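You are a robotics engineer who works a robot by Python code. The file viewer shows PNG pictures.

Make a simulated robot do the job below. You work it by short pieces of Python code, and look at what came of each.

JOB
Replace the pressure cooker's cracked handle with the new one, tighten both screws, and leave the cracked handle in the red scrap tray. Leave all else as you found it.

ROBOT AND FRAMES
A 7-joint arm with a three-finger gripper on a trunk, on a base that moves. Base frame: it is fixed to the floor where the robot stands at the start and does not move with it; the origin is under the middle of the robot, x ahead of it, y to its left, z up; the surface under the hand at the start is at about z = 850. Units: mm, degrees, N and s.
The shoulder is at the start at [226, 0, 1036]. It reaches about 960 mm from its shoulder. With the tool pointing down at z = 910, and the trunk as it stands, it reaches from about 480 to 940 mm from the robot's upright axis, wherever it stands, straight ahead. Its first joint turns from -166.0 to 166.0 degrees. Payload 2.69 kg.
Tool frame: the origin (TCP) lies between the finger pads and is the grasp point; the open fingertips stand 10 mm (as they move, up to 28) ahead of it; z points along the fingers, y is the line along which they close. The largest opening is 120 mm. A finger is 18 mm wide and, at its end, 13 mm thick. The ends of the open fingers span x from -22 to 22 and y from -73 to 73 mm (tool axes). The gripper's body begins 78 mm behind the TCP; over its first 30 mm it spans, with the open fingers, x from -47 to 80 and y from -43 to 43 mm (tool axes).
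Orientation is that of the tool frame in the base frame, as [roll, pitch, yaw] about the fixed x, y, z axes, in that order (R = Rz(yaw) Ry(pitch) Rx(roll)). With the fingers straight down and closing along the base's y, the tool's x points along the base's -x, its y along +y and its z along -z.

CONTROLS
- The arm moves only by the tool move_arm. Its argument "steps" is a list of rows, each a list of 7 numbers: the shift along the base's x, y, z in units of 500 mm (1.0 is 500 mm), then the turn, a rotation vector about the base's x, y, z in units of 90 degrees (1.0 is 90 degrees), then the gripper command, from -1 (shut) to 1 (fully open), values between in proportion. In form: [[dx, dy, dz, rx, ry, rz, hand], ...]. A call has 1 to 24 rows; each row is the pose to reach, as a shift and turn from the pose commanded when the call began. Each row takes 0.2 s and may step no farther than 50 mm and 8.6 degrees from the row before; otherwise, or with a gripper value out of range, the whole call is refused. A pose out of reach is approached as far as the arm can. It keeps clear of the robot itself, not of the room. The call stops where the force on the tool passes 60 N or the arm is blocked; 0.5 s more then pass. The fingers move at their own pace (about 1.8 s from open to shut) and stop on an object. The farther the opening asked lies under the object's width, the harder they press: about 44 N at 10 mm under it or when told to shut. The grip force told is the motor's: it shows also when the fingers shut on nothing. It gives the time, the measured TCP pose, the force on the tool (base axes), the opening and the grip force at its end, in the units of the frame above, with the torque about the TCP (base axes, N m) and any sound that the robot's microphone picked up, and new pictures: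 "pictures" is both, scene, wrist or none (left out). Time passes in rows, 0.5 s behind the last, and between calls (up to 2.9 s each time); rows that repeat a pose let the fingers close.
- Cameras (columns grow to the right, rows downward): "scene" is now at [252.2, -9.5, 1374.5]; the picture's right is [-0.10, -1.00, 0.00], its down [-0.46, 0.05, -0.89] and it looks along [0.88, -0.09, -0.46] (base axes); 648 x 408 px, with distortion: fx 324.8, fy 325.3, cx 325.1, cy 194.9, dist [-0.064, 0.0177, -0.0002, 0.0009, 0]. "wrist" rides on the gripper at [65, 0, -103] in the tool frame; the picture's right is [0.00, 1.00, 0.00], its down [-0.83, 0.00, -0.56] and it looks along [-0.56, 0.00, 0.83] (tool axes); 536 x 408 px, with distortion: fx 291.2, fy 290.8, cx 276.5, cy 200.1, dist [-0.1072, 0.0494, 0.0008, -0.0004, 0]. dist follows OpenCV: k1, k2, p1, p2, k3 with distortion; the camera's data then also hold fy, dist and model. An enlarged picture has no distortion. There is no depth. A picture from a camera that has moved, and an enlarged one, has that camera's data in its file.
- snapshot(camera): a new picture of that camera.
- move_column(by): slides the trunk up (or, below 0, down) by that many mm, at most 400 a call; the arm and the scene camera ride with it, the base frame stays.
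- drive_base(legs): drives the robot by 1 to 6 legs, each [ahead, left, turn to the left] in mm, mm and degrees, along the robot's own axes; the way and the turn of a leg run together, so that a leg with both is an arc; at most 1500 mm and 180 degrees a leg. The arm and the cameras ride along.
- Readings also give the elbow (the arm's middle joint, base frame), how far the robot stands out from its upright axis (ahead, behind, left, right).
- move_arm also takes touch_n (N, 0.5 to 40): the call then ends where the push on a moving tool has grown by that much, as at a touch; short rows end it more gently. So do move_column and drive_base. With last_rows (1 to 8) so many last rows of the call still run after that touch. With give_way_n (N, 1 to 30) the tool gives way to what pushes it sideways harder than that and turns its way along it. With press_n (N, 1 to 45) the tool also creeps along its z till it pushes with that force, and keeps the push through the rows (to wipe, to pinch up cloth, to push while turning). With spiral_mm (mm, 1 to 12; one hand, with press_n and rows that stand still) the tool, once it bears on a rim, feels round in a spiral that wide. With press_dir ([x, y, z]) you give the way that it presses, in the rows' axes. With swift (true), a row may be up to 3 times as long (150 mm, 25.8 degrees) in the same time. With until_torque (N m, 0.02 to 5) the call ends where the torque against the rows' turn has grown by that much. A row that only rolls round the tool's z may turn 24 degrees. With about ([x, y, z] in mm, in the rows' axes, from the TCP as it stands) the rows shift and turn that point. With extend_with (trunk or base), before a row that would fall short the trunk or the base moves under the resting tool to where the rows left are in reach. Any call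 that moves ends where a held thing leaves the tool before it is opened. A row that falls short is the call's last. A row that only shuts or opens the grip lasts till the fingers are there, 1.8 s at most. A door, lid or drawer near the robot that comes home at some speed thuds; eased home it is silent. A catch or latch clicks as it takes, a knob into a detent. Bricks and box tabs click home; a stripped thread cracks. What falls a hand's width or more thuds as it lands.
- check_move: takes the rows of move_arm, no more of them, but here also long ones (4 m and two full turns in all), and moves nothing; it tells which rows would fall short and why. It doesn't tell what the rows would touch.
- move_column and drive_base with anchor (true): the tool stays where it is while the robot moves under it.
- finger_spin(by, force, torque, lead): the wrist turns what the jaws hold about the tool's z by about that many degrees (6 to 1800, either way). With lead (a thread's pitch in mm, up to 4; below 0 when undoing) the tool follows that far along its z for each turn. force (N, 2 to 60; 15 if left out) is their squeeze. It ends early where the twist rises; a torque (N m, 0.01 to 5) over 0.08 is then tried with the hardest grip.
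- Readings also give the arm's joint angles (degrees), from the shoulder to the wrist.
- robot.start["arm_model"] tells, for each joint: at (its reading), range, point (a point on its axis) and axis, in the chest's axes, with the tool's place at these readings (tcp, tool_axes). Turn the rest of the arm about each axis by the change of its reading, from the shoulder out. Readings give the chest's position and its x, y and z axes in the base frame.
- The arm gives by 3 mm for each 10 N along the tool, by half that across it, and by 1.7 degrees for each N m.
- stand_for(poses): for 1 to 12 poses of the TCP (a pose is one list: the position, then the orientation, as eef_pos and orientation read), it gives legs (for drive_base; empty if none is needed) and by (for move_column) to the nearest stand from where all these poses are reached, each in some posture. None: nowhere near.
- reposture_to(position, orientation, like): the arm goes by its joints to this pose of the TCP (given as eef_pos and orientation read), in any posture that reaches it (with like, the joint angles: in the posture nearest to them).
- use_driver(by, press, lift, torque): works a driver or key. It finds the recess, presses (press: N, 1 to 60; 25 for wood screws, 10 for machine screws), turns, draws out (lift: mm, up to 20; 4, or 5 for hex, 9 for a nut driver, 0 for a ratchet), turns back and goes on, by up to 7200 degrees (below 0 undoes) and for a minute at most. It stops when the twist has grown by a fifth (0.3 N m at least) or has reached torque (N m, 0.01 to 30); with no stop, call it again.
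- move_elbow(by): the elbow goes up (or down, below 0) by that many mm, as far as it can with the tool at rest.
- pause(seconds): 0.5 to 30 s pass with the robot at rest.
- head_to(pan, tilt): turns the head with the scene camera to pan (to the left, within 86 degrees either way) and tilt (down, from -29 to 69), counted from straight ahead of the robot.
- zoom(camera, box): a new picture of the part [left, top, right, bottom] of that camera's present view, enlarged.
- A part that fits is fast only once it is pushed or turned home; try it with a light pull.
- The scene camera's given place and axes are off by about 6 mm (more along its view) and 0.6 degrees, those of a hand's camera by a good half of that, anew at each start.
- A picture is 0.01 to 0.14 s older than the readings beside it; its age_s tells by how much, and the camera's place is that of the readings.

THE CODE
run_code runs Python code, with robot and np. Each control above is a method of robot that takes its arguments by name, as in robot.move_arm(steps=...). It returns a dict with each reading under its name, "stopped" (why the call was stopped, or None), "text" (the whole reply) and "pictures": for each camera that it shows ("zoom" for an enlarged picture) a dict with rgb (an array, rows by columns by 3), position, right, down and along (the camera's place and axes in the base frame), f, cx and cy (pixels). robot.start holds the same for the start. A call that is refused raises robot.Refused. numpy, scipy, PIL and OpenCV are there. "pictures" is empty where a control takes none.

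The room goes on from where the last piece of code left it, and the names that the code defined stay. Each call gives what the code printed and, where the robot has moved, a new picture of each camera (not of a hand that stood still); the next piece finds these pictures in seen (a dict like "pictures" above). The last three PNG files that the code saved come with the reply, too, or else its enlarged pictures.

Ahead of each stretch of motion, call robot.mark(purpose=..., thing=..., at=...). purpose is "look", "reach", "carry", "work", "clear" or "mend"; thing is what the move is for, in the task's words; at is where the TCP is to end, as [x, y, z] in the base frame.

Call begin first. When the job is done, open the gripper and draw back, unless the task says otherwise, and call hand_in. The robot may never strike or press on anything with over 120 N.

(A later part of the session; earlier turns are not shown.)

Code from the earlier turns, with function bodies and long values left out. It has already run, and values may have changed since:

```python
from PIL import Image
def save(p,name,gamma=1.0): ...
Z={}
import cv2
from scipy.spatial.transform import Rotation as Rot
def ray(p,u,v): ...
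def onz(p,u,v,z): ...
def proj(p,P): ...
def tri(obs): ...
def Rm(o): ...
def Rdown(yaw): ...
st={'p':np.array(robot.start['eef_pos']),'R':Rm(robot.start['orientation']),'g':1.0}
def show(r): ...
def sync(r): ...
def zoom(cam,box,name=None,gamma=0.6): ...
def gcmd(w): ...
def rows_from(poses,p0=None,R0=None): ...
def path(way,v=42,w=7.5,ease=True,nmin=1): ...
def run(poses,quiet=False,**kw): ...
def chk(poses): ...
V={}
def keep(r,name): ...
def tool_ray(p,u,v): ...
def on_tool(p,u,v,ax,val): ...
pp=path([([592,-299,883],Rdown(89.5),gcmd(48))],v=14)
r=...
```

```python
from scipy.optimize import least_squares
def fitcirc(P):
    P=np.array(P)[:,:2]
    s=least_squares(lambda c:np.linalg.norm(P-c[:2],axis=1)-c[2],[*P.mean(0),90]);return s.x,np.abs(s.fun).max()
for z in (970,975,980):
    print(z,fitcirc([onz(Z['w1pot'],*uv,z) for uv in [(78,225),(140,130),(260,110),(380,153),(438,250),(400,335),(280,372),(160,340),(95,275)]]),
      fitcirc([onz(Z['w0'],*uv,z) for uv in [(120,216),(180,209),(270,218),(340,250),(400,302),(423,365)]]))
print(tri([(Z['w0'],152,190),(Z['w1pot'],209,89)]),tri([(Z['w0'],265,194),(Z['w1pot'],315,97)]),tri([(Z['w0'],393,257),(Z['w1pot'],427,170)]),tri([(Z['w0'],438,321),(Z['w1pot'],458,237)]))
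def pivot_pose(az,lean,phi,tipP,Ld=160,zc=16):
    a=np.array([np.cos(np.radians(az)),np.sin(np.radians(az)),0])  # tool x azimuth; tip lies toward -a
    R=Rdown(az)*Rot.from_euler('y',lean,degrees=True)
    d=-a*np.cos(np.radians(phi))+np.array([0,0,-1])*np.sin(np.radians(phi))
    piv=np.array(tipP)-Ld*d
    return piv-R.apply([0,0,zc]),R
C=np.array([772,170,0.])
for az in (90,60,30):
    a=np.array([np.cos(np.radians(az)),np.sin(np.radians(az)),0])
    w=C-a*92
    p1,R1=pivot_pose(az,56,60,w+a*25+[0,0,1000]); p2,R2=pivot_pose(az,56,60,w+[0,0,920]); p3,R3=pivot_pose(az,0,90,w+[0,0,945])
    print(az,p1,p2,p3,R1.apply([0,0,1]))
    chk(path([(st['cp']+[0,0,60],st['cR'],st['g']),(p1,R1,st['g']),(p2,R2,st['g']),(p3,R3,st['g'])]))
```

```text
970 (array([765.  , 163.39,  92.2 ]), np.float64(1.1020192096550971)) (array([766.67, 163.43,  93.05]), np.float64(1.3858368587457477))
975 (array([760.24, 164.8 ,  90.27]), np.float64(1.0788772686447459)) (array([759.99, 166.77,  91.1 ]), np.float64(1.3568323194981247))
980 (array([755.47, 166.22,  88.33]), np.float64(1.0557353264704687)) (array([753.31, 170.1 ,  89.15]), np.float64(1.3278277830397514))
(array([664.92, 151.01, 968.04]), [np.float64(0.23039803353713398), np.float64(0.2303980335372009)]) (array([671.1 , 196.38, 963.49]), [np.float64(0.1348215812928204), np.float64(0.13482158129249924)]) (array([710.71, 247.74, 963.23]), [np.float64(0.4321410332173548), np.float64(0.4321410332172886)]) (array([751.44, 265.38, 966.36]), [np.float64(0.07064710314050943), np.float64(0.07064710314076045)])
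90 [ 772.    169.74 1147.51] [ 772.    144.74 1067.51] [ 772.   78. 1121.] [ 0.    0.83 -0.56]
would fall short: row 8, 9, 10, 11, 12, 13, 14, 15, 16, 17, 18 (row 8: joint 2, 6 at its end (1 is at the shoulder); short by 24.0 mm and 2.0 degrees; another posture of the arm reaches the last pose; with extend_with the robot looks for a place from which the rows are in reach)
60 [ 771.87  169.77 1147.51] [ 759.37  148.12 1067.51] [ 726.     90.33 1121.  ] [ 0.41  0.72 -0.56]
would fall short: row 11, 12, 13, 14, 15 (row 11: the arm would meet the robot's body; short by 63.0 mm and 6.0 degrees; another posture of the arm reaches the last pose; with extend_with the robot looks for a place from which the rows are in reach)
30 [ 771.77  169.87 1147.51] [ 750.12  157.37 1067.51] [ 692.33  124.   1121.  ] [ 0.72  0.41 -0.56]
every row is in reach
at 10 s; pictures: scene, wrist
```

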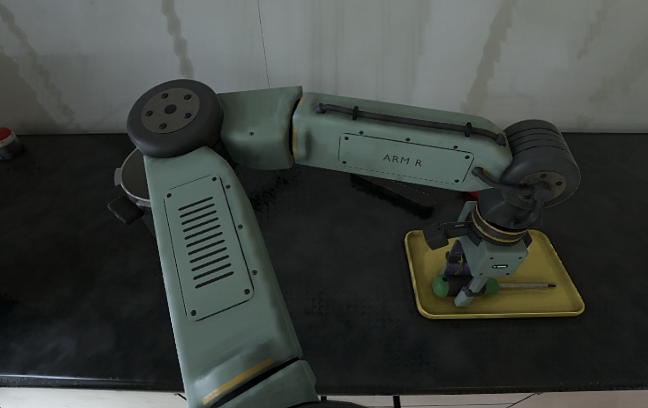

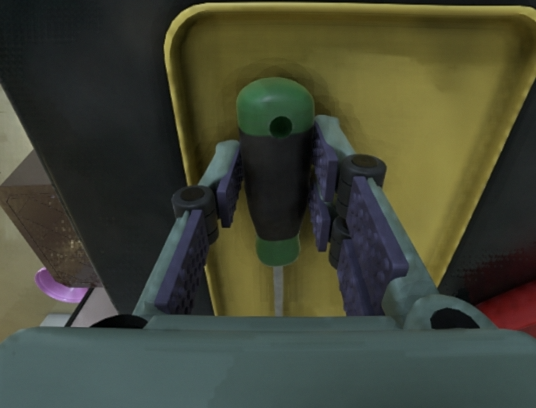

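```python
C=np.array([769.5,161.5,0.]);az=30
a=np.array([np.cos(np.radians(az)),np.sin(np.radians(az)),0]);wall=C-a*92
tipT=np.array([-160,0,27.])
g=st['g']
p1,R1=pivot_pose(az,56,60,wall+a*38+[0,0,998]); p2,R2=pivot_pose(az,56,60,wall+a*10+[0,0,922])
pp=path([(st['cp']+[3,3,60],st['cR'],g),([700,-40,1110],Rdown(55)*Rot.from_euler('y',32,degrees=True),g),(p1,R1,g),(p2,R2,g)])
for p,R,_ in pp:
    t=p+R.apply(tipT);print(p,t,round(np.linalg.norm((t-C)[:2])))
chk(pp)
```

```text
[ 592.43 -298.64  902.79] [ 591.04 -458.64  875.79] 645
[ 594.58 -296.44  938.6 ] [ 593.19 -456.43  911.6 ] 643
[ 598.62 -289.82  965.04] [ 588.88 -447.91  929.8 ] 636
[ 606.02 -273.7   989.87] [ 586.76 -428.4   944.85] 618
[ 616.2  -249.75 1013.12] [ 587.86 -399.85  958.39] 590
[ 628.5  -219.75 1034.62] [ 591.62 -364.09  970.32] 555
[ 642.29 -185.49 1054.19] [ 597.45 -322.95  980.54] 514
[ 656.91 -148.77 1071.65] [ 604.79 -278.28  988.95] 470
[ 671.72 -111.37 1086.81] [ 613.05 -231.95  995.44] 423
[ 686.07  -75.09 1099.5 ] [ 621.63 -185.81  999.92] 377
[ 699.32  -41.71 1109.53] [ 629.94 -141.74 1002.25] 334
[ 713.44   -5.92 1117.99] [ 642.9   -95.93 1002.87] 287
[ 730.1    36.87 1126.06] [ 659.64  -42.8  1003.51] 232
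[ 747.21   81.13 1133.29] [ 677.92   12.08 1003.83] 175
[ 762.67  121.29 1139.23] [ 695.62   63.05 1003.43] 123
[ 774.37  151.79 1143.42] [ 710.62  104.45 1001.92] 82
[ 780.23  167.07 1145.41] [720.79 130.61 998.9 ] 58
[ 777.19  167.04 1133.58] [719.1  133.5  985.83] 58
[ 764.56  160.71 1092.68] [706.46 127.17 944.93] 72
[ 756.28  153.87 1069.51] [698.18 120.32 921.77] 82
every row is in reach
at 10 s; pictures: scene, wrist
```

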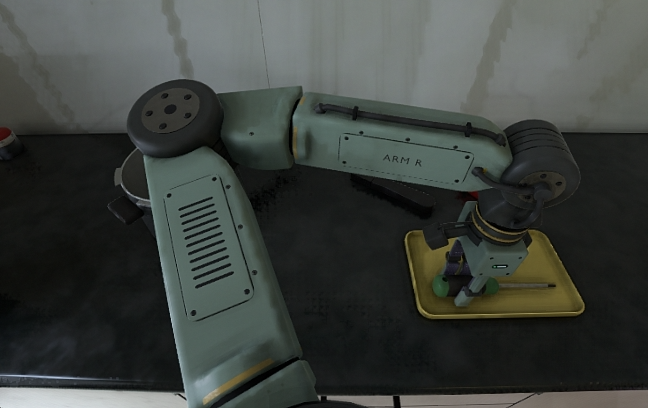

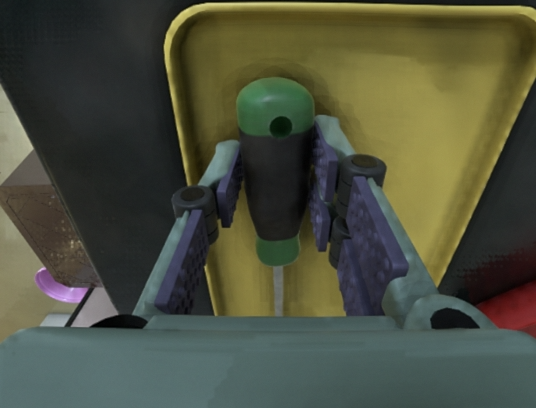

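```python
robot.mark(purpose='carry',thing='screwdriver, to the pot to swivel it into line',at=list(map(float,p2)))
r=run(pp[:14],pictures='both');keep(r,'d')
print(proj(V['ds'],st['p']+st['R'].apply(tipT)))
```

```text
t: 11.7
eef_pos: [622.7, -235.4, 1025.7]
orientation: [178.1, -11.6, 77.3]
ft_force: [0.5, -0.2, -0.1]
wrist_torque: [0.04, 0.02, 0.02]
grip_width: 29.3
grip_force: 0.1
joint angles: [-36.0, 111.7, 63.6, 122.7, -118.9, -109.5, 9.3]
elbow: [600.9, 76.4, 1182.7]
joints allow a turn about the tool's z of: [160.0, -180.0]
trunk travel left (down, up): [-614.0, 0.0]
robot x, y, heading: [90.2, -90.9, -0.0]
stands out: [592.0, 306.0, 306.0, 306.0]
chest position: [216.6, -92.5, 1037.2]
chest axes: [[1.0, -0.0003, -0.0006], [0.0003, 1.0, 0.0007], [0.0006, -0.0007, 1.0]]
head pan, tilt: [0.0, 46.1]
stopped in row 7: the held thing left the tool; the commanded pose is now the measured one
[529.92 247.71]
at 12 s; pictures: scene, wrist
```

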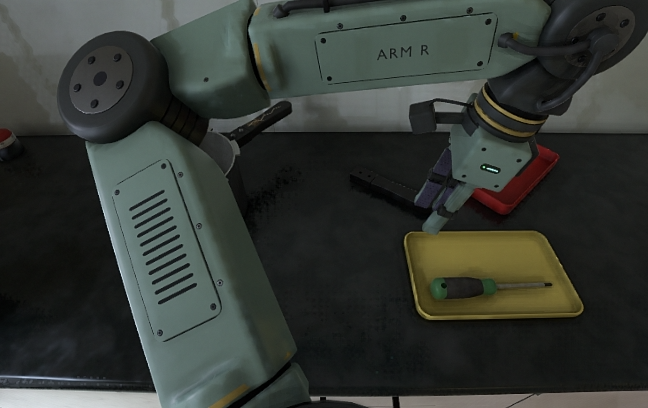

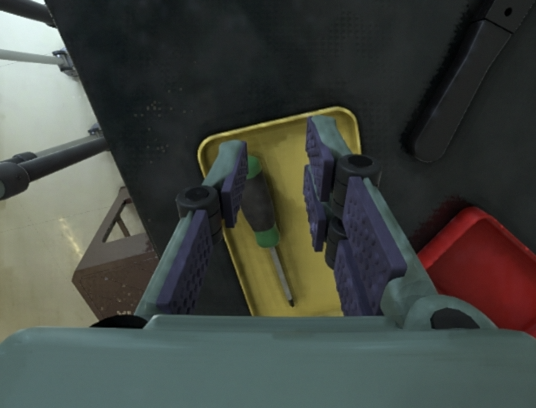

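```python
def crop(p,box,name,s=4,gamma=0.6):
    a=p['rgb'][box[1]:box[3],box[0]:box[2]]
    a=cv2.resize(a,None,fx=s,fy=s,interpolation=cv2.INTER_CUBIC)
    Image.fromarray((255*(a/255.)**gamma).astype(np.uint8)).save(name)
crop(V['cw'],[170,60,400,280],'c.png',4)
zoom('wrist',[190,100,400,320],'w4')
zoom('scene',[420,255,570,320],'s4drv')
```

```text
at 12 s; pictures: c.png, w4.png, s4drv.png
```

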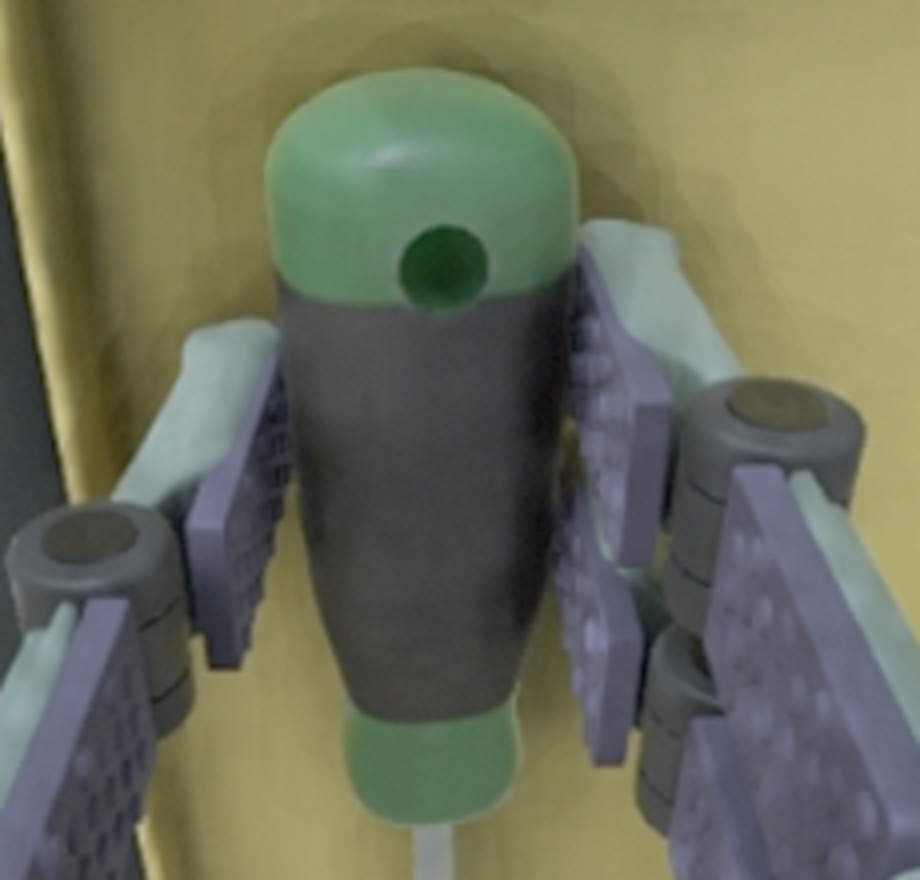

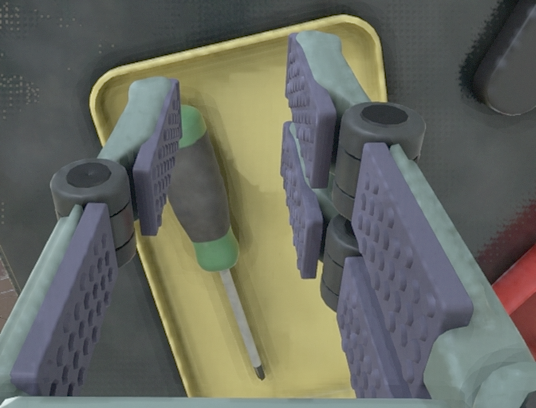

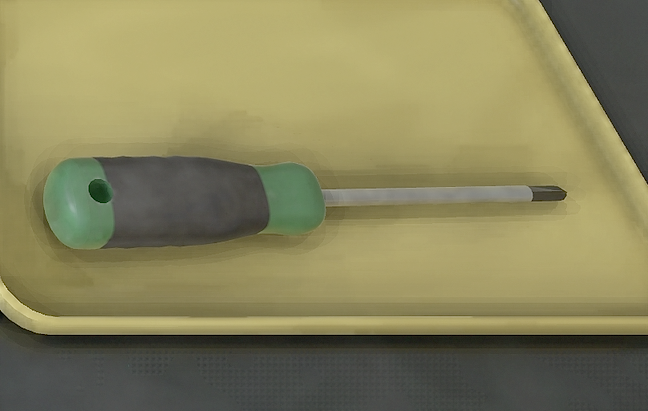

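```python
print('hole',tri([(Z['w2butt'],286,178),(Z['w3butt'],292,256)]),tri([(Z['w2butt'],286,178),(Z['w3butt'],292,256),(V['cw'],280.4,126.6)]))
# handle's apparent half-angle at the butt's widest
def ang(p,a,b):
    d1=ray(p,*a)[1];d2=ray(p,*b)[1];return np.arccos(d1@d2)/2,(d1+d2)/np.linalg.norm(d1+d2),p['position']
for p,a_,b_ in [(Z['w2butt'],(162,135),(367,135)),(Z['w3butt'],(106,170),(424,170)),(V['cw'],(170+265/4-.4,60+180/4),(170+579/4-.4,60+180/4))]:
    h,d,o=ang(p,a_,b_);print(np.degrees(h),[(z,round(np.sin(h)*(z-o[2])/d[2]*2,2),round((o+d*(z-o[2])/d[2])[1],1)) for z in (850,855,860,865,870)])
q=Z['w4']
for uv in [(296,34),(285,92),(285,123),(281,178),(318,115),(312,186),(306,222),(301,277)]: print(uv,on_tool(q,*uv,1,14.65))
for uv in [(179,81),(181,135),(150,168),(157,233)]: print(uv,on_tool(q,*uv,1,-14.65))
```

```text
hole (array([ 594.78, -269.73,  882.44]), [np.float64(0.18995850642751236), np.float64(0.18995850642760304)]) (array([ 593.57, -268.28,  889.87]), [np.float64(0.4899297790102894), np.float64(1.2333544037468696), np.float64(1.5427193504319205)])
4.671176398557506 [(850, np.float64(35.01), np.float64(-267.4)), (855, np.float64(34.19), np.float64(-266.8)), (860, np.float64(33.37), np.float64(-266.3)), (865, np.float64(32.55), np.float64(-265.8)), (870, np.float64(31.72), np.float64(-265.2))]
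5.95653968198409 [(850, np.float64(35.49), np.float64(-268.7)), (855, np.float64(34.43), np.float64(-267.7)), (860, np.float64(33.37), np.float64(-266.7)), (865, np.float64(32.32), np.float64(-265.7)), (870, np.float64(31.26), np.float64(-264.7))]
7.3890246639985335 [(850, np.float64(36.65), np.float64(-271.6)), (855, np.float64(35.31), np.float64(-270.2)), (860, np.float64(33.98), np.float64(-268.9)), (865, np.float64(32.65), np.float64(-267.5)), (870, np.float64(31.31), np.float64(-266.1))]
(296, 34) [27.57 14.65 16.94]
(285, 92) [ 6.53 14.65 32.06]
(285, 123) [-0.42 14.65 26.89]
(281, 178) [-18.97  14.65  27.5 ]
(318, 115) [ 25.93  14.65 -21.86]
(312, 186) [ 12.34  14.65 -23.44]
(306, 222) [  2.3   14.65 -21.22]
(301, 277) [-11.6   14.65 -22.17]
(179, 81) [  9.45 -14.65  32.42]
(181, 135) [ -5.97 -14.65  29.88]
(150, 168) [ 16.26 -14.65 -23.78]
(157, 233) [  0.8  -14.65 -23.03]
at 12 s; pictures: none, as the robot has not moved
```

```python
db=onz(Z['s4drv'],43,203,861)-onz(Z['s2drv'],50,188,861);dt=onz(Z['s4drv'],567,193,855)-onz(Z['s2drv'],582,206,855)
butt=np.array([592.2,-255.5,861])+db;tip=np.array([591.7,-457,855])+dt
print(butt,tip,onz(Z['w4'],262,379,855))
d=(tip-butt);d/=np.linalg.norm(d);yaw=np.degrees(np.arctan2(-d[1],-d[0]));print(yaw)
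G=butt+d*45
robot.mark(purpose='mend',thing='screwdriver, grip anew and deeper',at=[float(G[0]),float(G[1]),875.])
pp=path([([G[0]+2,G[1]+5,935],Rdown(yaw),gcmd(56)),([G[0],G[1],895],Rdown(yaw),gcmd(56))],v=35)
r=run(pp,pictures='wrist');keep(r,'e')
```

```text
[ 586.14 -251.94  861.  ] [ 597.68 -454.56  855.  ] [ 600.1  -454.09  855.  ]
93.25966766378562
t: 13.2
eef_pos: [586.4, -295.6, 895.3]
orientation: [179.5, 0.0, 93.2]
ft_force: [0.1, 0.7, 0.5]
wrist_torque: [-0.01, 0.02, 0.02]
grip_width: 56.1
grip_force: 0.0
joint angles: [-31.8, 104.0, 79.2, 133.3, -107.0, -88.2, -15.7]
elbow: [630.0, 61.1, 1132.1]
joints allow a turn about the tool's z of: [190.0, -160.0]
trunk travel left (down, up): [-614.0, 0.0]
robot x, y, heading: [90.1, -90.7, -0.0]
stands out: [608.0, 306.0, 306.0, 306.0]
chest position: [216.5, -90.3, 1038.2]
chest axes: [[1.0, -0.0001, 0.0], [0.0001, 1.0, 0.0], [0.0, 0.0, 1.0]]
head pan, tilt: [0.0, 46.1]
at 13 s; pictures: scene, wrist
```

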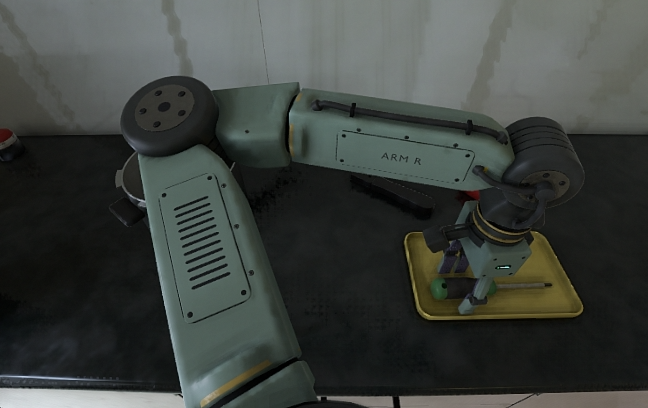

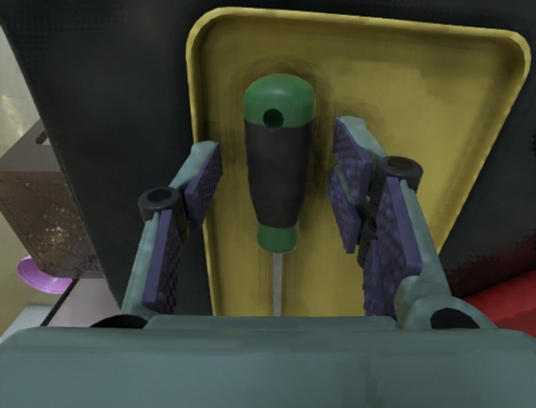

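```python
p0=st['cp'].copy();R=st['cR']
pp=[(p0+[0,0,-dz],R,gcmd(43)) for dz in (2,5,9,13,16,19,21,23,25,27,29,31)]
r=run(pp,touch_n=3,pictures='wrist')
```

```text
t: 14.8
eef_pos: [588.0, -295.4, 882.4]
orientation: [179.9, 0.0, 93.2]
ft_force: [0.3, -0.3, 0.0]
wrist_torque: [-0.01, -0.05, -0.02]
grip_width: 43.0
grip_force: 0.0
joint angles: [-31.7, 102.9, 80.8, 133.6, -105.4, -87.7, -15.8]
elbow: [632.7, 62.8, 1124.6]
joints allow a turn about the tool's z of: [190.0, -160.0]
trunk travel left (down, up): [-615.0, -2.0]
robot x, y, heading: [90.1, -90.7, -0.0]
stands out: [609.0, 306.0, 306.0, 306.0]
chest position: [216.4, -90.3, 1038.1]
chest axes: [[1.0, -0.0001, 0.0001], [0.0001, 1.0, 0.0], [-0.0001, 0.0, 1.0]]
head pan, tilt: [0.0, 46.1]
stopped in row 6: the force on the tool changed by as much as was asked; the commanded pose now lies on the row's line, as far along as the tool got
at 15 s; pictures: scene, wrist
```

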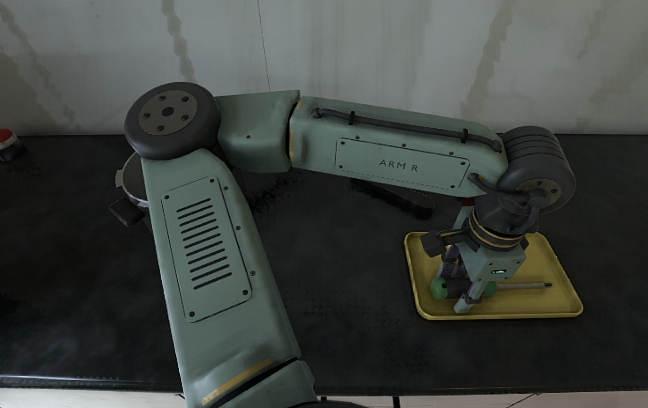

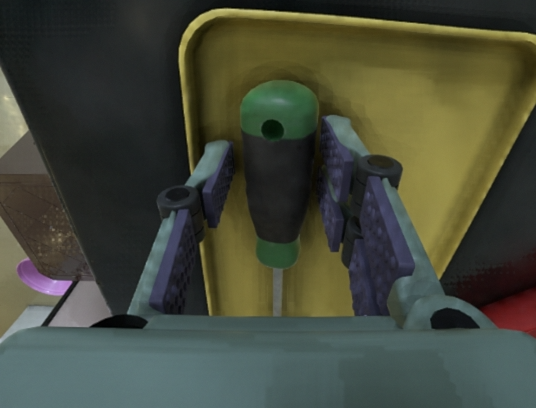

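```python
keep(r,'f')
zoom('scene',[420,260,510,325],'s5')
zoom('wrist',[170,70,290,190],'w5l')
zoom('wrist',[270,70,390,190],'w5r')
```

```text
at 15 s; pictures: s5.png, w5l.png, w5r.png
```

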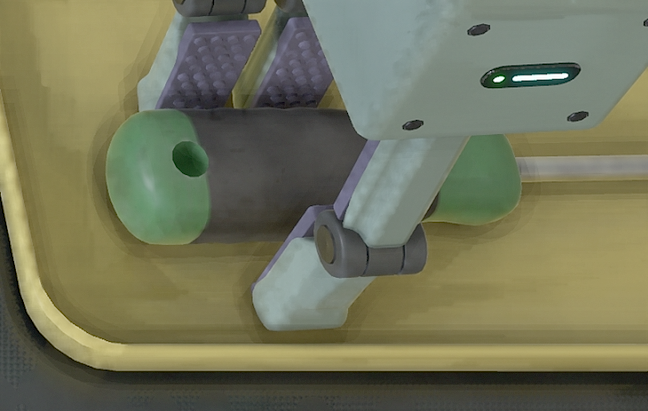

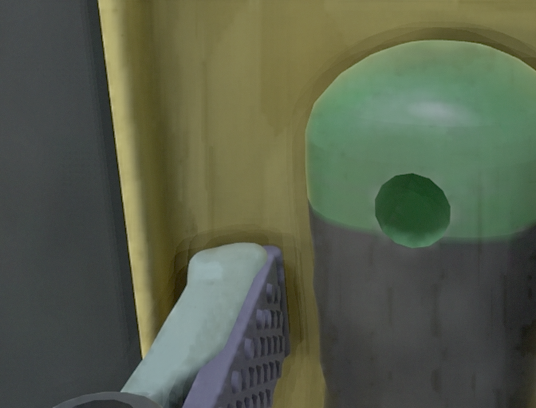

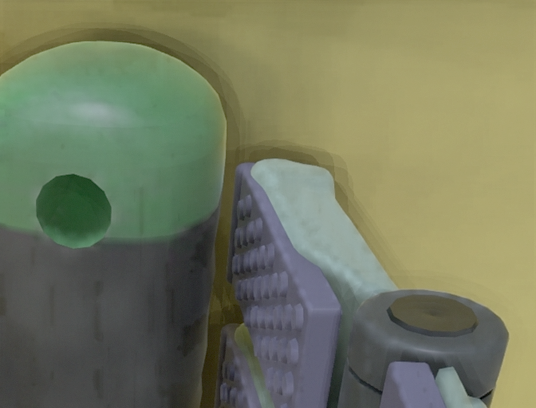

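```python
q=Z['w4']
print('w4 (29.3 empty)')
for uv,x in [((289,36),22),((285,92),4),((283,125),-4),((281,178),-22),((316,115),22),((312,186),4),((304,222),-4),((301,277),-22),((179,81),9),((181,135),-9),((150,168),9),((157,233),-9)]: print(uv,on_tool(q,*uv,0,x))
print('w5 (43)')
for q,uv,x in [(Z['w5l'],(283,248),9),(Z['w5l'],(289,352),-9),(Z['w5r'],(237,166),22),(Z['w5r'],(228,283),4),(Z['w5r'],(222,328),-4),(Z['w5r'],(322,312),22)]: print(uv,on_tool(q,*uv,0,x))
print('gripped')
q=V['cw']
for uv,x in [((225,530),9),((241,667),-9),((637,405),22),((622,565),4),((612,625),-4),((594,763),-22)]: print(uv,on_tool(q,170+uv[0]/4-.4,60+uv[1]/4-.4,0,x))
print('70')
q=Z['w2drv']
for uv,x in [((393,90),22),((385,148),4),((381,176),-4),((373,224),-22),((455,170),22),((443,247),4),((428,278),-4),((415,329),-22),((138,134),9),((143,187),-9),((79,227),9),((96,287),-9)]: print(uv,on_tool(q,*uv,0,x))
h=np.arccos(ray(Z['w5l'],305,160)[1]@ray(Z['w5r'],226,150)[1])/2
print(np.degrees(h),[(D,D/2/np.sin(h)) for D in (31,33,35)],tool_ray(Z['w5l'],480,150))
```

```text
w4 (29.3 empty)
(289, 36) [22.   14.81 32.8 ]
(285, 92) [ 4.   15.29 37.85]
(283, 125) [-4.   14.77 32.65]
(281, 178) [-22.    15.18  32.18]
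(316, 115) [ 22.    15.74 -13.83]
(312, 186) [  4.    16.97 -10.98]
(304, 222) [ -4.    15.69 -13.09]
(301, 277) [-22.    16.64 -11.29]
(179, 81) [  9.   -14.77  33.5 ]
(181, 135) [ -9.   -15.26  35.51]
(150, 168) [  9.   -16.78 -12.13]
(157, 233) [ -9.   -16.84 -10.95]
w5 (43)
(283, 248) [  9.  -21.6  30.4]
(289, 352) [ -9.   -22.19  31.25]
(237, 166) [22.   20.74 28.84]
(228, 283) [ 4.   21.07 29.29]
(222, 328) [-4.   20.91 30.08]
(322, 312) [ 22.    23.11 -17.34]
gripped
(225, 530) [  9.   -18.08 -15.72]
(241, 667) [ -9.   -18.52 -12.88]
(637, 405) [ 22.    17.37 -16.5 ]
(622, 565) [  4.    18.28 -13.55]
(612, 625) [ -4.    18.28 -12.23]
(594, 763) [-22.    18.03 -12.79]
70
(393, 90) [22.   34.93 29.57]
(385, 148) [ 4.   35.86 32.06]
(381, 176) [-4.   35.35 29.77]
(373, 224) [-22.    35.56  31.26]
(455, 170) [ 22.    36.51 -17.74]
(443, 247) [  4.    37.95 -17.77]
(428, 278) [ -4.    36.18 -18.24]
(415, 329) [-22.    37.17 -15.62]
(138, 134) [  9.   -35.26  29.48]
(143, 187) [ -9.   -36.45  31.25]
(79, 227) [  9.   -37.41 -18.48]
(96, 287) [ -9.   -37.85 -15.93]
7.449930472620955 [(31, np.float64(119.54366047937313)), (33, np.float64(127.25615470384881)), (35, np.float64(134.9686489283245))] (array([  64.25,   -0.73, -103.7 ]), array([-0.29,  0.06,  0.96]))
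at 15 s; pictures: none, as the robot has not moved
```

```python
p0=st['cp']+[0,0,1.0];R=st['cR']
r=run([(p0,R,gcmd(43)),(p0,R,gcmd(24)),(p0,R,gcmd(24)),(p0,R,gcmd(24))],pictures='wrist',quiet=True);show(r);keep(r,'g')
zoom('wrist',[200,70,360,230],'w6a')
r=run([(p0+[0,0,dz],R,gcmd(24)) for dz in (4,12,20,25)],pictures='wrist',quiet=True);show(r);keep(r,'h')
zoom('wrist',[200,70,360,230],'w6b')
```

```text
{'t': 16.8, 'stopped': None, 'eef_pos': [585.9, -295.3, 884.4], 'orientation': [179.8, 0.2, 93.1], 'ft_force': [-0.4, 0.6, 5.8], 'wrist_torque': [-0.01, 0.04, -0.03], 'grip_width': 33.8, 'grip_force': 35.9, 'joint angles': [-31.8, 102.9, 80.5, 133.6, -105.6, -87.8, -15.7], 'elbow': [632.7, 62.8, 1124.6]}
{'t': 17.9, 'stopped': None, 'eef_pos': [587.0, -294.7, 907.7], 'orientation': [179.7, 0.0, 93.1], 'ft_force': [0.0, 0.5, -1.0], 'wrist_torque': [0.04, -0.01, -0.01], 'grip_width': 33.8, 'grip_force': 35.8, 'joint angles': [-31.8, 104.1, 77.0, 132.5, -108.8, -89.9, -15.3], 'elbow': [627.6, 63.5, 1132.3]}
at 18 s; pictures: scene, wrist, w6a.png, w6b.png
```

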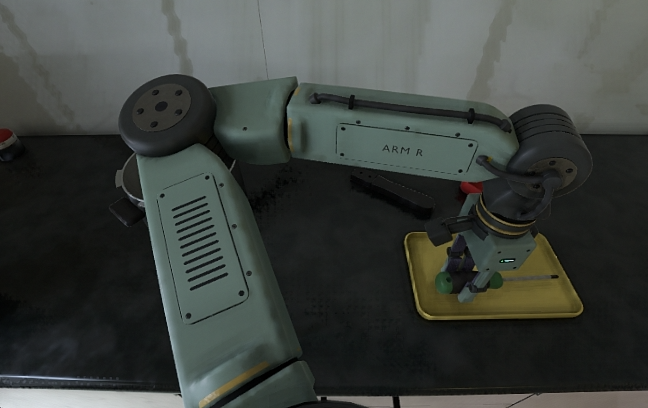

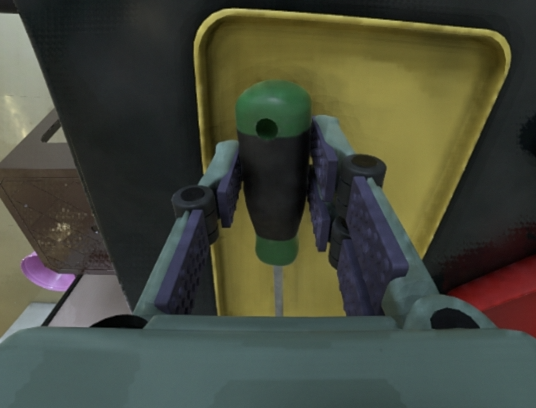

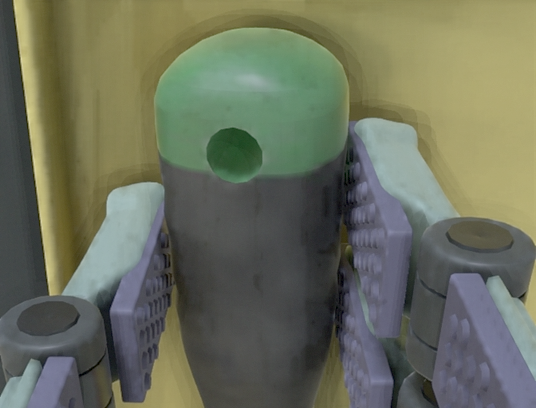

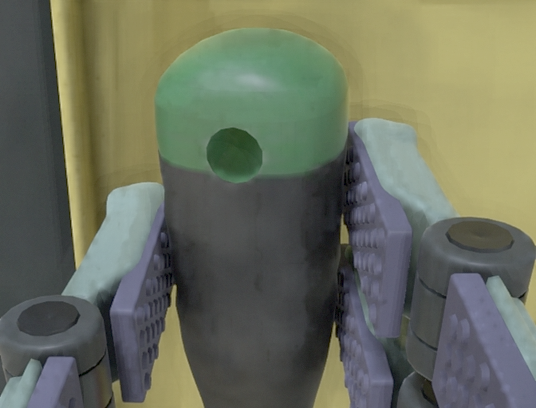

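```python
g=st['g']
pp=path([(st['cp']+[3,5,40],st['cR'],g),([700,-40,1110],Rdown(55)*Rot.from_euler('y',32,degrees=True),g),(p1,R1,g)],v=38)
robot.mark(purpose='carry',thing='screwdriver, to the pot to swivel it into line',at=list(map(float,p2)))
r=run(pp,pictures='both');keep(r,'i')
c=proj(V['is'],st['p']+st['R'].apply([-70,0,10]));print(c)
zoom('scene',[c[0]-100,c[1]-75,c[0]+100,c[1]+75],'s7')
```

```text
t: 21.8
eef_pos: [779.8, 169.2, 1146.6]
orientation: [179.6, -55.9, 30.3]
ft_force: [0.2, -0.4, -0.2]
wrist_torque: [-0.02, -0.02, -0.01]
grip_width: 33.8
grip_force: 35.9
joint angles: [-89.0, 98.6, 54.0, 121.5, -66.6, -89.7, 120.2]
elbow: [348.0, 260.9, 1111.7]
joints allow a turn about the tool's z of: [50.0, -310.0]
trunk travel left (down, up): [-615.0, -2.0]
robot x, y, heading: [90.1, -90.7, -0.0]
stands out: [735.0, 306.0, 423.0, 306.0]
chest position: [216.6, -90.3, 1037.9]
chest axes: [[1.0, -0.0001, -0.0001], [0.0001, 1.0, 0.0], [0.0001, 0.0, 1.0]]
head pan, tilt: [0.0, 46.1]
[163.82 114.33]
at 22 s; pictures: scene, wrist, s7.png
```

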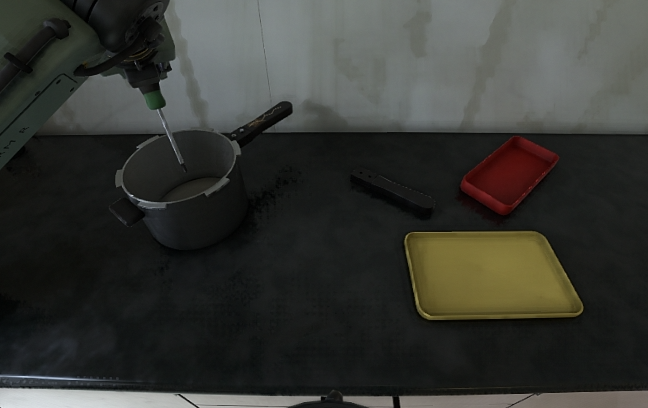

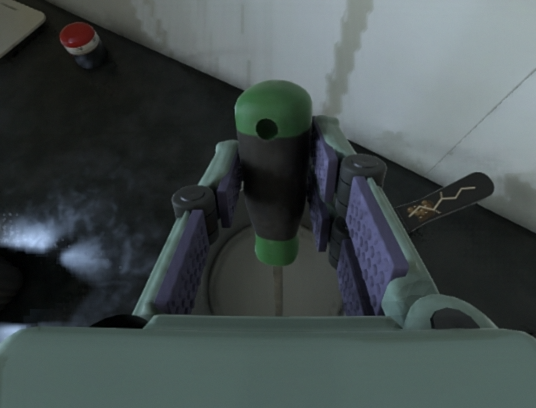

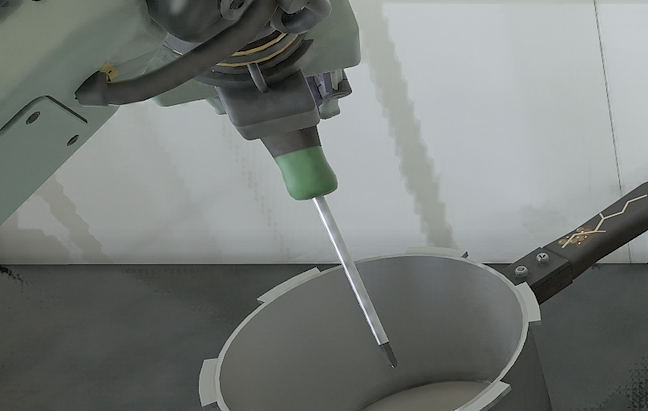

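```python
print(proj(Z['s7'],st['p']+st['R'].apply([-158,0,20])),on_tool(Z['s7'],394,367,1,0))
Ld=158
robot.mark(purpose='work',thing='swivel the screwdriver into line with the fingers',at=[690.,115.,1118.])
p2,R2=pivot_pose(az,56,58,wall+a*8+[0,0,918],Ld=Ld,zc=14)
pp=path([(p2+a*12+[0,0,30],R2,g),(p2,R2,g)],v=30)
r=run(pp,pictures='none',quiet=True);show(r)
pp=[(p2-a*s+[0,0,0.5*s],R2,g) for s in np.arange(3,25,3)]
r=run(pp,touch_n=4,pictures='both');keep(r,'j')
```

```text
[393.1  357.01] [-144.58    0.   -263.19]
{'t': 22.9, 'stopped': None, 'eef_pos': [759.3, 154.9, 1059.3], 'orientation': [179.4, -55.9, 30.3], 'ft_force': [-0.3, 0.6, -1.4], 'wrist_torque': [0.0, 0.0, -0.01], 'grip_width': 33.8, 'grip_force': 35.7, 'joint angles': [-93.4, 91.3, 62.2, 134.0, -58.2, -87.9, 113.9], 'elbow': [323.7, 269.5, 1063.9]}
t: 24.9
eef_pos: [736.8, 144.5, 1070.8]
orientation: [179.5, -56.5, 30.4]
ft_force: [2.8, 0.4, 0.6]
wrist_torque: [0.15, -0.37, 0.03]
grip_width: 33.5
grip_force: 35.7
joint angles: [-94.8, 92.0, 58.8, 137.1, -60.8, -90.2, 112.6]
elbow: [315.3, 271.6, 1068.1]
joints allow a turn about the tool's z of: [60.0, -300.0]
trunk travel left (down, up): [-615.0, -2.0]
robot x, y, heading: [90.1, -90.7, -0.0]
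stands out: [693.0, 306.0, 430.0, 306.0]
chest position: [216.7, -91.4, 1038.5]
chest axes: [[1.0, -0.0001, -0.0002], [0.0001, 1.0, 0.0], [0.0002, 0.0, 1.0]]
head pan, tilt: [0.0, 46.1]
at 25 s; pictures: scene, wrist
```

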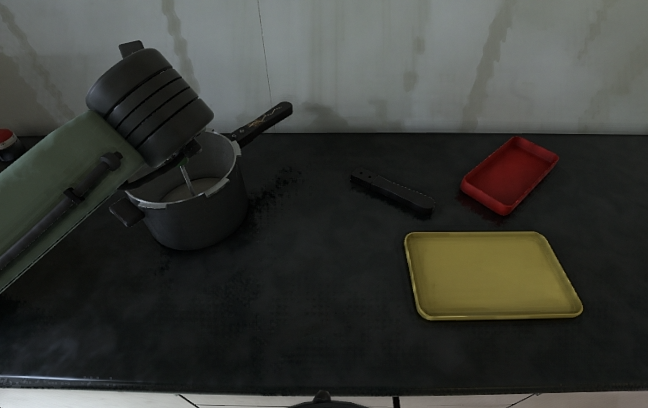

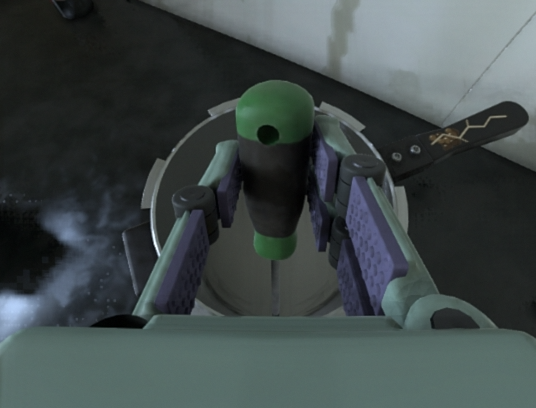

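```python
zoom('wrist',[380,120,440,170],'w8scr')
wall=C-a*94
pp=[]
for s in np.linspace(0,0.88,11)[1:]:
    p,R=pivot_pose(az,56*(1-s),63+27*s,wall+[0,0,918+22*s],Ld=Ld,zc=14);pp.append((p,R,g))
print(st['cp'],pp[0][0],pp[-1][0]);chk(pp)
r=run(pp,touch_n=6,pictures='both');keep(r,'k')
```

```text
[ 738.43  143.56 1071.82] [ 735.67  141.97 1072.36] [ 694.41  118.15 1109.01]
every row is in reach
t: 27.9
eef_pos: [693.7, 118.3, 1108.7]
orientation: [179.8, -6.7, 30.1]
ft_force: [0.9, -0.2, -0.8]
wrist_torque: [0.1, -0.16, 0.03]
grip_width: 31.8
grip_force: 26.3
joint angles: [-85.3, 110.7, 58.3, 102.4, -113.4, -110.2, 122.8]
elbow: [371.0, 237.7, 1180.9]
joints allow a turn about the tool's z of: [50.0, -10.0]
trunk travel left (down, up): [-615.0, -2.0]
robot x, y, heading: [90.1, -90.7, -0.0]
stands out: [672.0, 306.0, 400.0, 306.0]
chest position: [215.7, -91.1, 1036.7]
chest axes: [[1.0, -0.0001, -0.0002], [0.0001, 1.0, -0.0002], [0.0002, 0.0002, 1.0]]
head pan, tilt: [0.0, 46.1]
at 28 s; pictures: scene, wrist, w8scr.png
```

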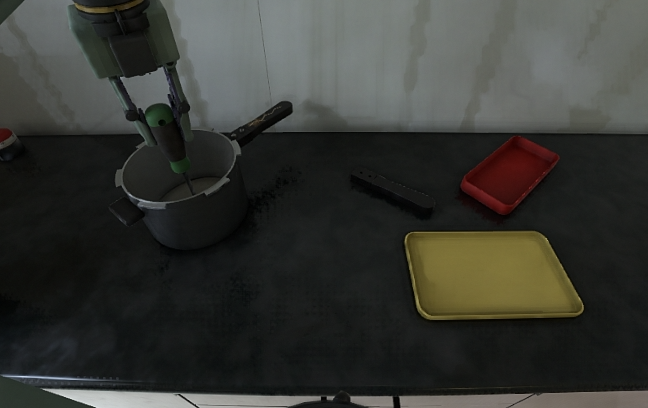

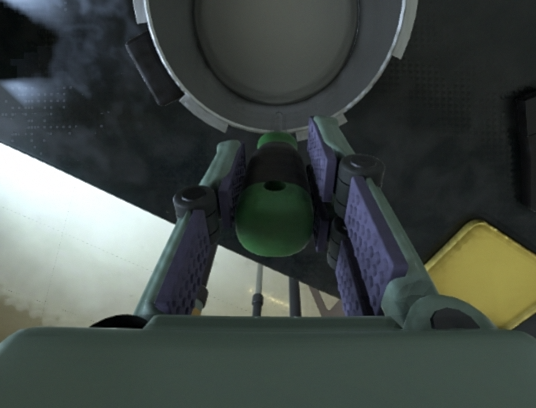

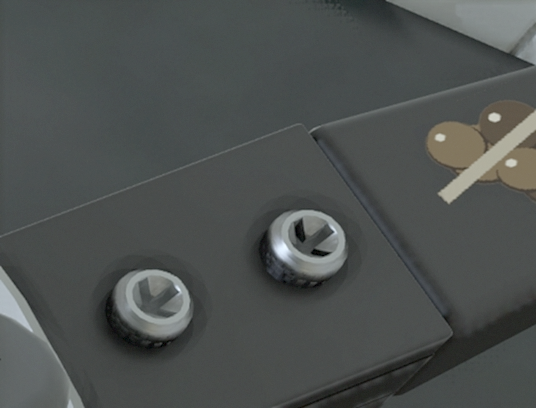

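```python
zoom('wrist',[220,100,340,270],'w9')
zoom('wrist',[245,100,310,160],'w9t')
zoom('scene',[115,90,235,205],'s9')
```

```text
at 28 s; pictures: w9.png, w9t.png, s9.png
```

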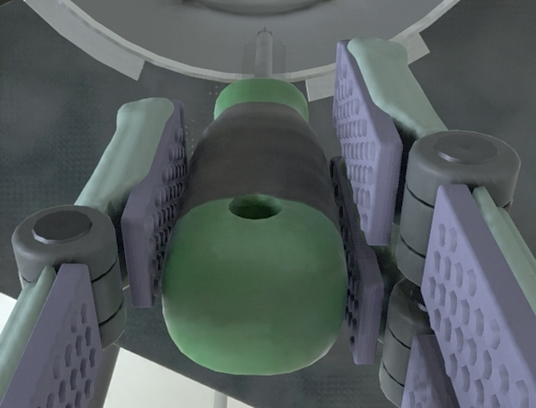

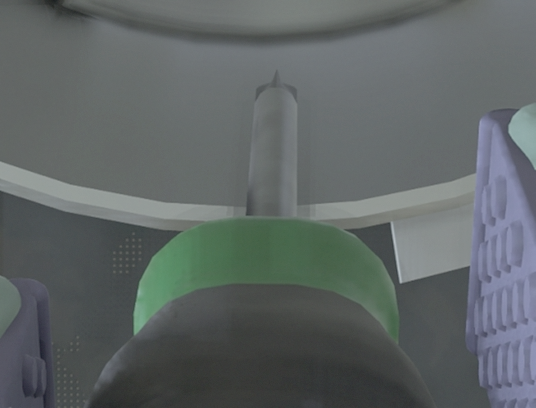

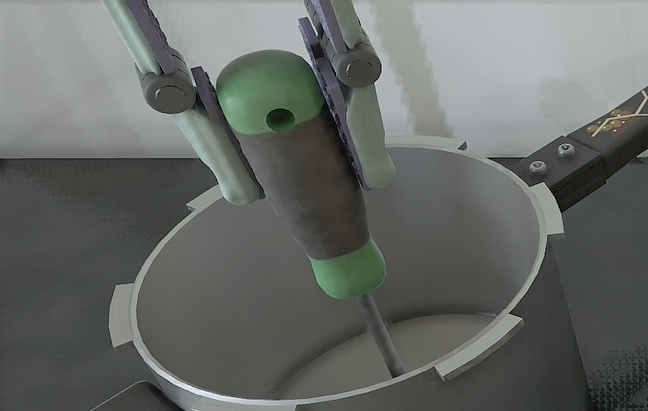

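```python
p=Z['s4drv']
A0=onz(p,43,203,866);A1=onz(p,567,193,857)
dA=(A1-A0)/np.linalg.norm(A1-A0)
def sr(p,u,v,A0,dA):
    o,d=ray(p,u,v);n=np.cross(d,dA);n/=np.linalg.norm(n)
    rr=(o-A0)@n
    M=np.array([dA,-d,n]).T;s,t,k=np.linalg.solve(M,o-A0);return s,rr
top=[(50,175),(62,162),(80,157),(110,156),(150,155),(190,157),(220,160),(255,165),(275,163),(295,163),(312,170),(322,186)]
bot=[(48,225),(60,242),(80,249),(110,248),(150,247),(190,245),(225,240),(262,234),(280,234),(298,235),(315,229),(326,208)]
print(np.linalg.norm(A1-A0))
print([np.round(sr(p,*uv,A0,dA),1).tolist() for uv in top]);print([np.round(sr(p,*uv,A0,dA),1).tolist() for uv in bot])
print('shaft',sr(p,430,187,A0,dA),sr(p,430,203,A0,dA),sr(p,529,193,A0,dA))
# from the wrist view b
p=Z['w3butt'];B0=onz(V['bw'],279,61,864);B1=onz(Z['w3tip'],265,357,855);dB=(B1-B0)/np.linalg.norm(B1-B0);print(np.linalg.norm(B1-B0))
print([np.round(sr(p,*uv,B0,dB),1).tolist() for uv in [(262,57),(200,70),(150,100),(118,130),(106,170),(108,230),(114,280),(118,350),(330,70),(380,100),(412,130),(424,170),(423,230),(418,280),(414,350)]])
p=Z['w3tip'];print([np.round(sr(p,*uv,B0,dB),1).tolist() for uv in [(204,5),(210,30),(206,65),(212,95),(230,113),(327,5),(321,30),(325,65),(320,95),(300,113),(253,200),(276,200)]])
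```

```text
214.6180883712697
[[3.9, -10.5], [9.2, -15.4], [16.7, -17.2], [28.9, -17.4], [45.1, -17.5], [61.3, -16.5], [73.5, -15.1], [87.5, -13.0], [95.8, -13.6], [104.0, -13.5], [110.6, -10.6], [113.8, -4.4]]
[[1.0, 8.3], [4.9, 14.6], [12.5, 17.4], [24.4, 17.2], [40.4, 17.2], [56.5, 16.8], [70.8, 15.2], [86.1, 13.2], [93.4, 13.4], [100.6, 13.9], [107.9, 11.8], [113.9, 3.9]]
shaft (np.float64(158.15986369323932), np.float64(-3.2957712445768226)) (np.float64(156.92645035128578), np.float64(2.815896134513697)) (np.float64(198.76706172779626), np.float64(-0.27824990532150407))
201.1460643789399
[[-0.2, 0.1], [0.9, 6.2], [3.5, 11.3], [6.1, 14.6], [9.9, 16.1], [15.9, 16.3], [21.1, 16.0], [28.8, 16.0], [0.9, -6.7], [3.6, -11.7], [6.2, -15.1], [10.0, -16.5], [16.0, -16.8], [21.2, -16.6], [28.8, -16.7]]
[[77.1, 12.6], [83.6, 11.6], [92.8, 12.8], [101.5, 11.8], [107.2, 7.9], [77.1, -12.8], [83.6, -11.8], [92.8, -13.0], [101.4, -12.3], [107.2, -8.0], [135.9, 2.9], [135.9, -2.7]]
at 28 s; pictures: none, as the robot has not moved
```

```python
PS=np.array([0,0.9,3.5,6.1,10,16,29,43,57,69,77,83.6,92.8,101.5,105,107.2,107.5,186,201.1])*1.026
PR=np.array([0,6.4,11.5,14.8,16.3,16.5,16.4,16.4,15.7,14.2,12.7,11.7,12.9,12.2,10.5,7.9,2.9,2.9,0.5])*1.026
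LD=PS[-1]
def sil(o,d,B,ax):
    t=np.linspace(40,330,2400);P=o+t[:,None]*d-B;s=P@ax;rho=np.linalg.norm(P-s[:,None]*ax,axis=1)
    m=(s>0)&(s<112)
    return np.min((rho-np.interp(s,PS,PR))[m])
def fitdrv(pts,tipuv,x0=[0,0,-30,0,0]):
    rays=[tool_ray(*q) for q in pts];to,td=tool_ray(*tipuv)
    def f(x):
        B=x[:3];ax=np.array([x[3],x[4],1]);ax/=np.linalg.norm(ax)
        T=B+LD*ax-to
        return np.r_[[sil(o,d,B,ax) for o,d in rays],2*np.cross(T,td)]
    s=least_squares(f,x0,diff_step=None,x_scale=[1,1,1,.01,.01]);x=s.x
    ax=np.array([x[3],x[4],1]);ax/=np.linalg.norm(ax)
    print('butt',x[:3],'tip',x[:3]+LD*ax,'tilt',np.degrees(x[3:]),'res',s.fun)
    return x[:3],ax
w,wt=Z['w9'],Z['w9t']
B,ax=fitdrv([(w,162,290),(w,170,335),(w,200,364),(w,255,375),(w,310,364),(w,339,335),(w,347,290),(w,172,225),(w,338,225),(w,190,165),(w,328,165),(wt,133,325),(wt,155,252),(wt,210,222),(wt,270,217),(wt,330,224),(wt,380,258),(wt,399,325)],(wt,276,70))
```

```text
butt [-12.79  -0.39 -17.16] tip [-22.61   3.   188.91] tilt [-2.73  0.94] res [-0.34  0.37 -0.12 -1.22 -0.07  0.47 -0.19  0.45 -0.02  0.4   0.67  0.22  0.8  -1.04 -2.05 -0.81  0.7   0.35  0.04  0.62  0.01]
at 28 s; pictures: none, as the robot has not moved
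```

```python
tipT=B+LD*ax
Rl=Rdown(az)*Rot.from_euler('y',10.7,degrees=True)
print('driver dir',Rl.apply(ax))
tipW=C-a*63.0
def tcp_for(tipW,R,tipT): return np.array(tipW)-R.apply(tipT)
pA=tcp_for(tipW+a*3+[0,0,900],Rl,tipT);pB=tcp_for(tipW+[0,0,868],Rl,tipT)
robot.mark(purpose='work',thing='rest the screwdriver in the pot to centre the grip',at=list(map(float,pB-[0,0,10])))
pp=path([(pA,Rl,g),(pB,Rl,g)],v=18);chk(pp)
r=run(pp,pictures='none',quiet=True);show(r)
r=run([(pB-[0,0,dz],Rl,g) for dz in np.arange(2,23,2)],touch_n=2,pictures='both');keep(r,'l')
zoom('scene',[125,120,235,215],'s10')
```

```text
driver dir [ 0.13  0.06 -0.99]
every row is in reach
{'t': 29.1, 'stopped': None, 'eef_pos': [701.3, 125.9, 1057.1], 'orientation': [179.9, -10.6, 30.0], 'ft_force': [0.8, -0.4, 0.2], 'wrist_torque': [0.01, -0.03, -0.03], 'grip_width': 31.8, 'grip_force': 24.6, 'joint angles': [-87.7, 105.8, 61.4, 109.9, -106.7, -104.4, 121.7], 'elbow': [360.7, 250.5, 1156.2]}
t: 31.7
eef_pos: [701.0, 127.0, 1034.9]
orientation: [179.9, -10.6, 30.0]
ft_force: [0.9, -0.2, -1.2]
wrist_torque: [-0.01, -0.02, 0.01]
grip_width: 31.8
grip_force: 24.9
joint angles: [-88.2, 104.5, 63.3, 112.0, -105.2, -102.6, 121.2]
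elbow: [359.7, 252.9, 1143.9]
joints allow a turn about the tool's z of: [50.0, -70.0]
trunk travel left (down, up): [-615.0, -2.0]
robot x, y, heading: [90.1, -90.7, -0.0]
stands out: [672.0, 306.0, 416.0, 306.0]
chest position: [215.5, -91.3, 1036.2]
chest axes: [[1.0, -0.0001, -0.0001], [0.0001, 1.0, 0.0], [0.0001, 0.0, 1.0]]
head pan, tilt: [0.0, 46.1]
at 32 s; pictures: scene, wrist, s10.png
```

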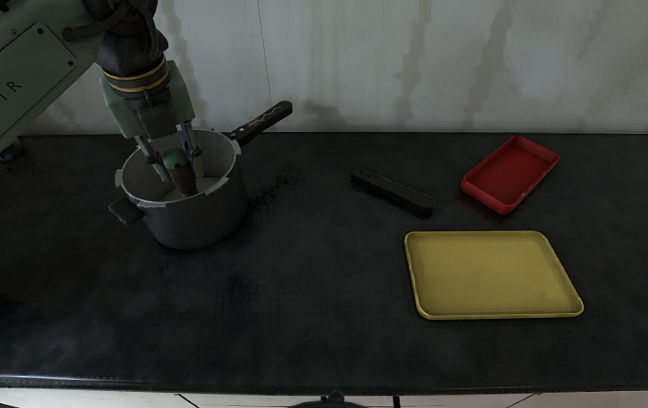

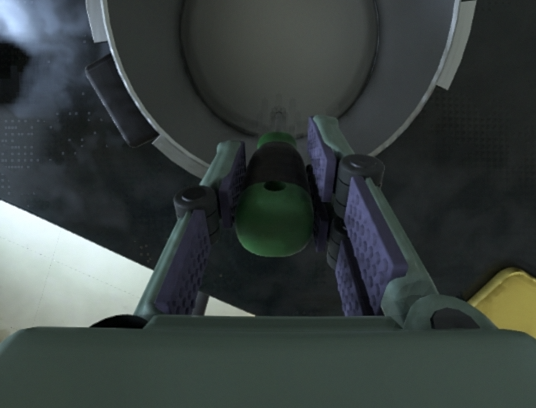

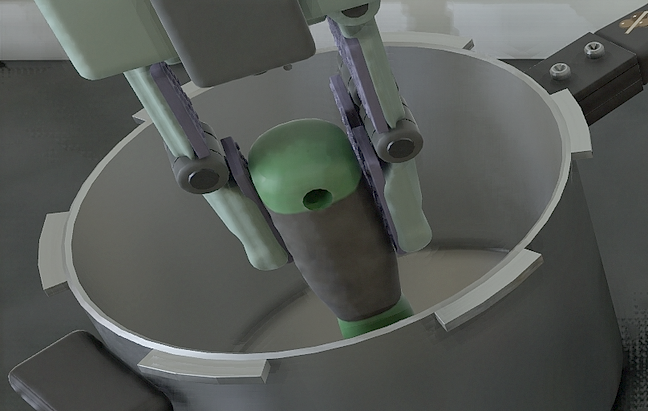

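```python
zoom('wrist',[235,85,320,160],'w10t')
p0=st['cp'].copy()
r=run([(p0-[0,0,dz],Rl,g) for dz in np.arange(1.5,16,1.5)],touch_n=2,pictures='both');keep(r,'m')
zoom('wrist',[235,85,320,160],'w11t')
zoom('scene',[125,120,235,215],'s11')
```

```text
t: 32.7
eef_pos: [701.1, 125.6, 1035.7]
orientation: [180.0, -10.6, 30.0]
ft_force: [0.0, 0.4, 0.1]
wrist_torque: [0.03, -0.01, -0.01]
grip_width: 31.8
grip_force: 25.0
joint angles: [-88.2, 104.4, 63.3, 112.2, -105.1, -102.7, 121.0]
elbow: [358.0, 253.9, 1140.8]
joints allow a turn about the tool's z of: [50.0, -80.0]
trunk travel left (down, up): [-613.0, 0.0]
robot x, y, heading: [90.1, -90.7, -0.0]
stands out: [672.0, 306.0, 416.0, 306.0]
chest position: [215.4, -91.3, 1036.2]
chest axes: [[1.0, -0.0001, 0.0001], [0.0001, 1.0, 0.0], [-0.0001, 0.0, 1.0]]
head pan, tilt: [0.0, 46.1]
stopped in row 2: the force on the tool changed by as much as was asked; the commanded pose now lies on the row's line, as far along as the tool got
at 33 s; pictures: scene, wrist, w10t.png, w11t.png, s11.png
```

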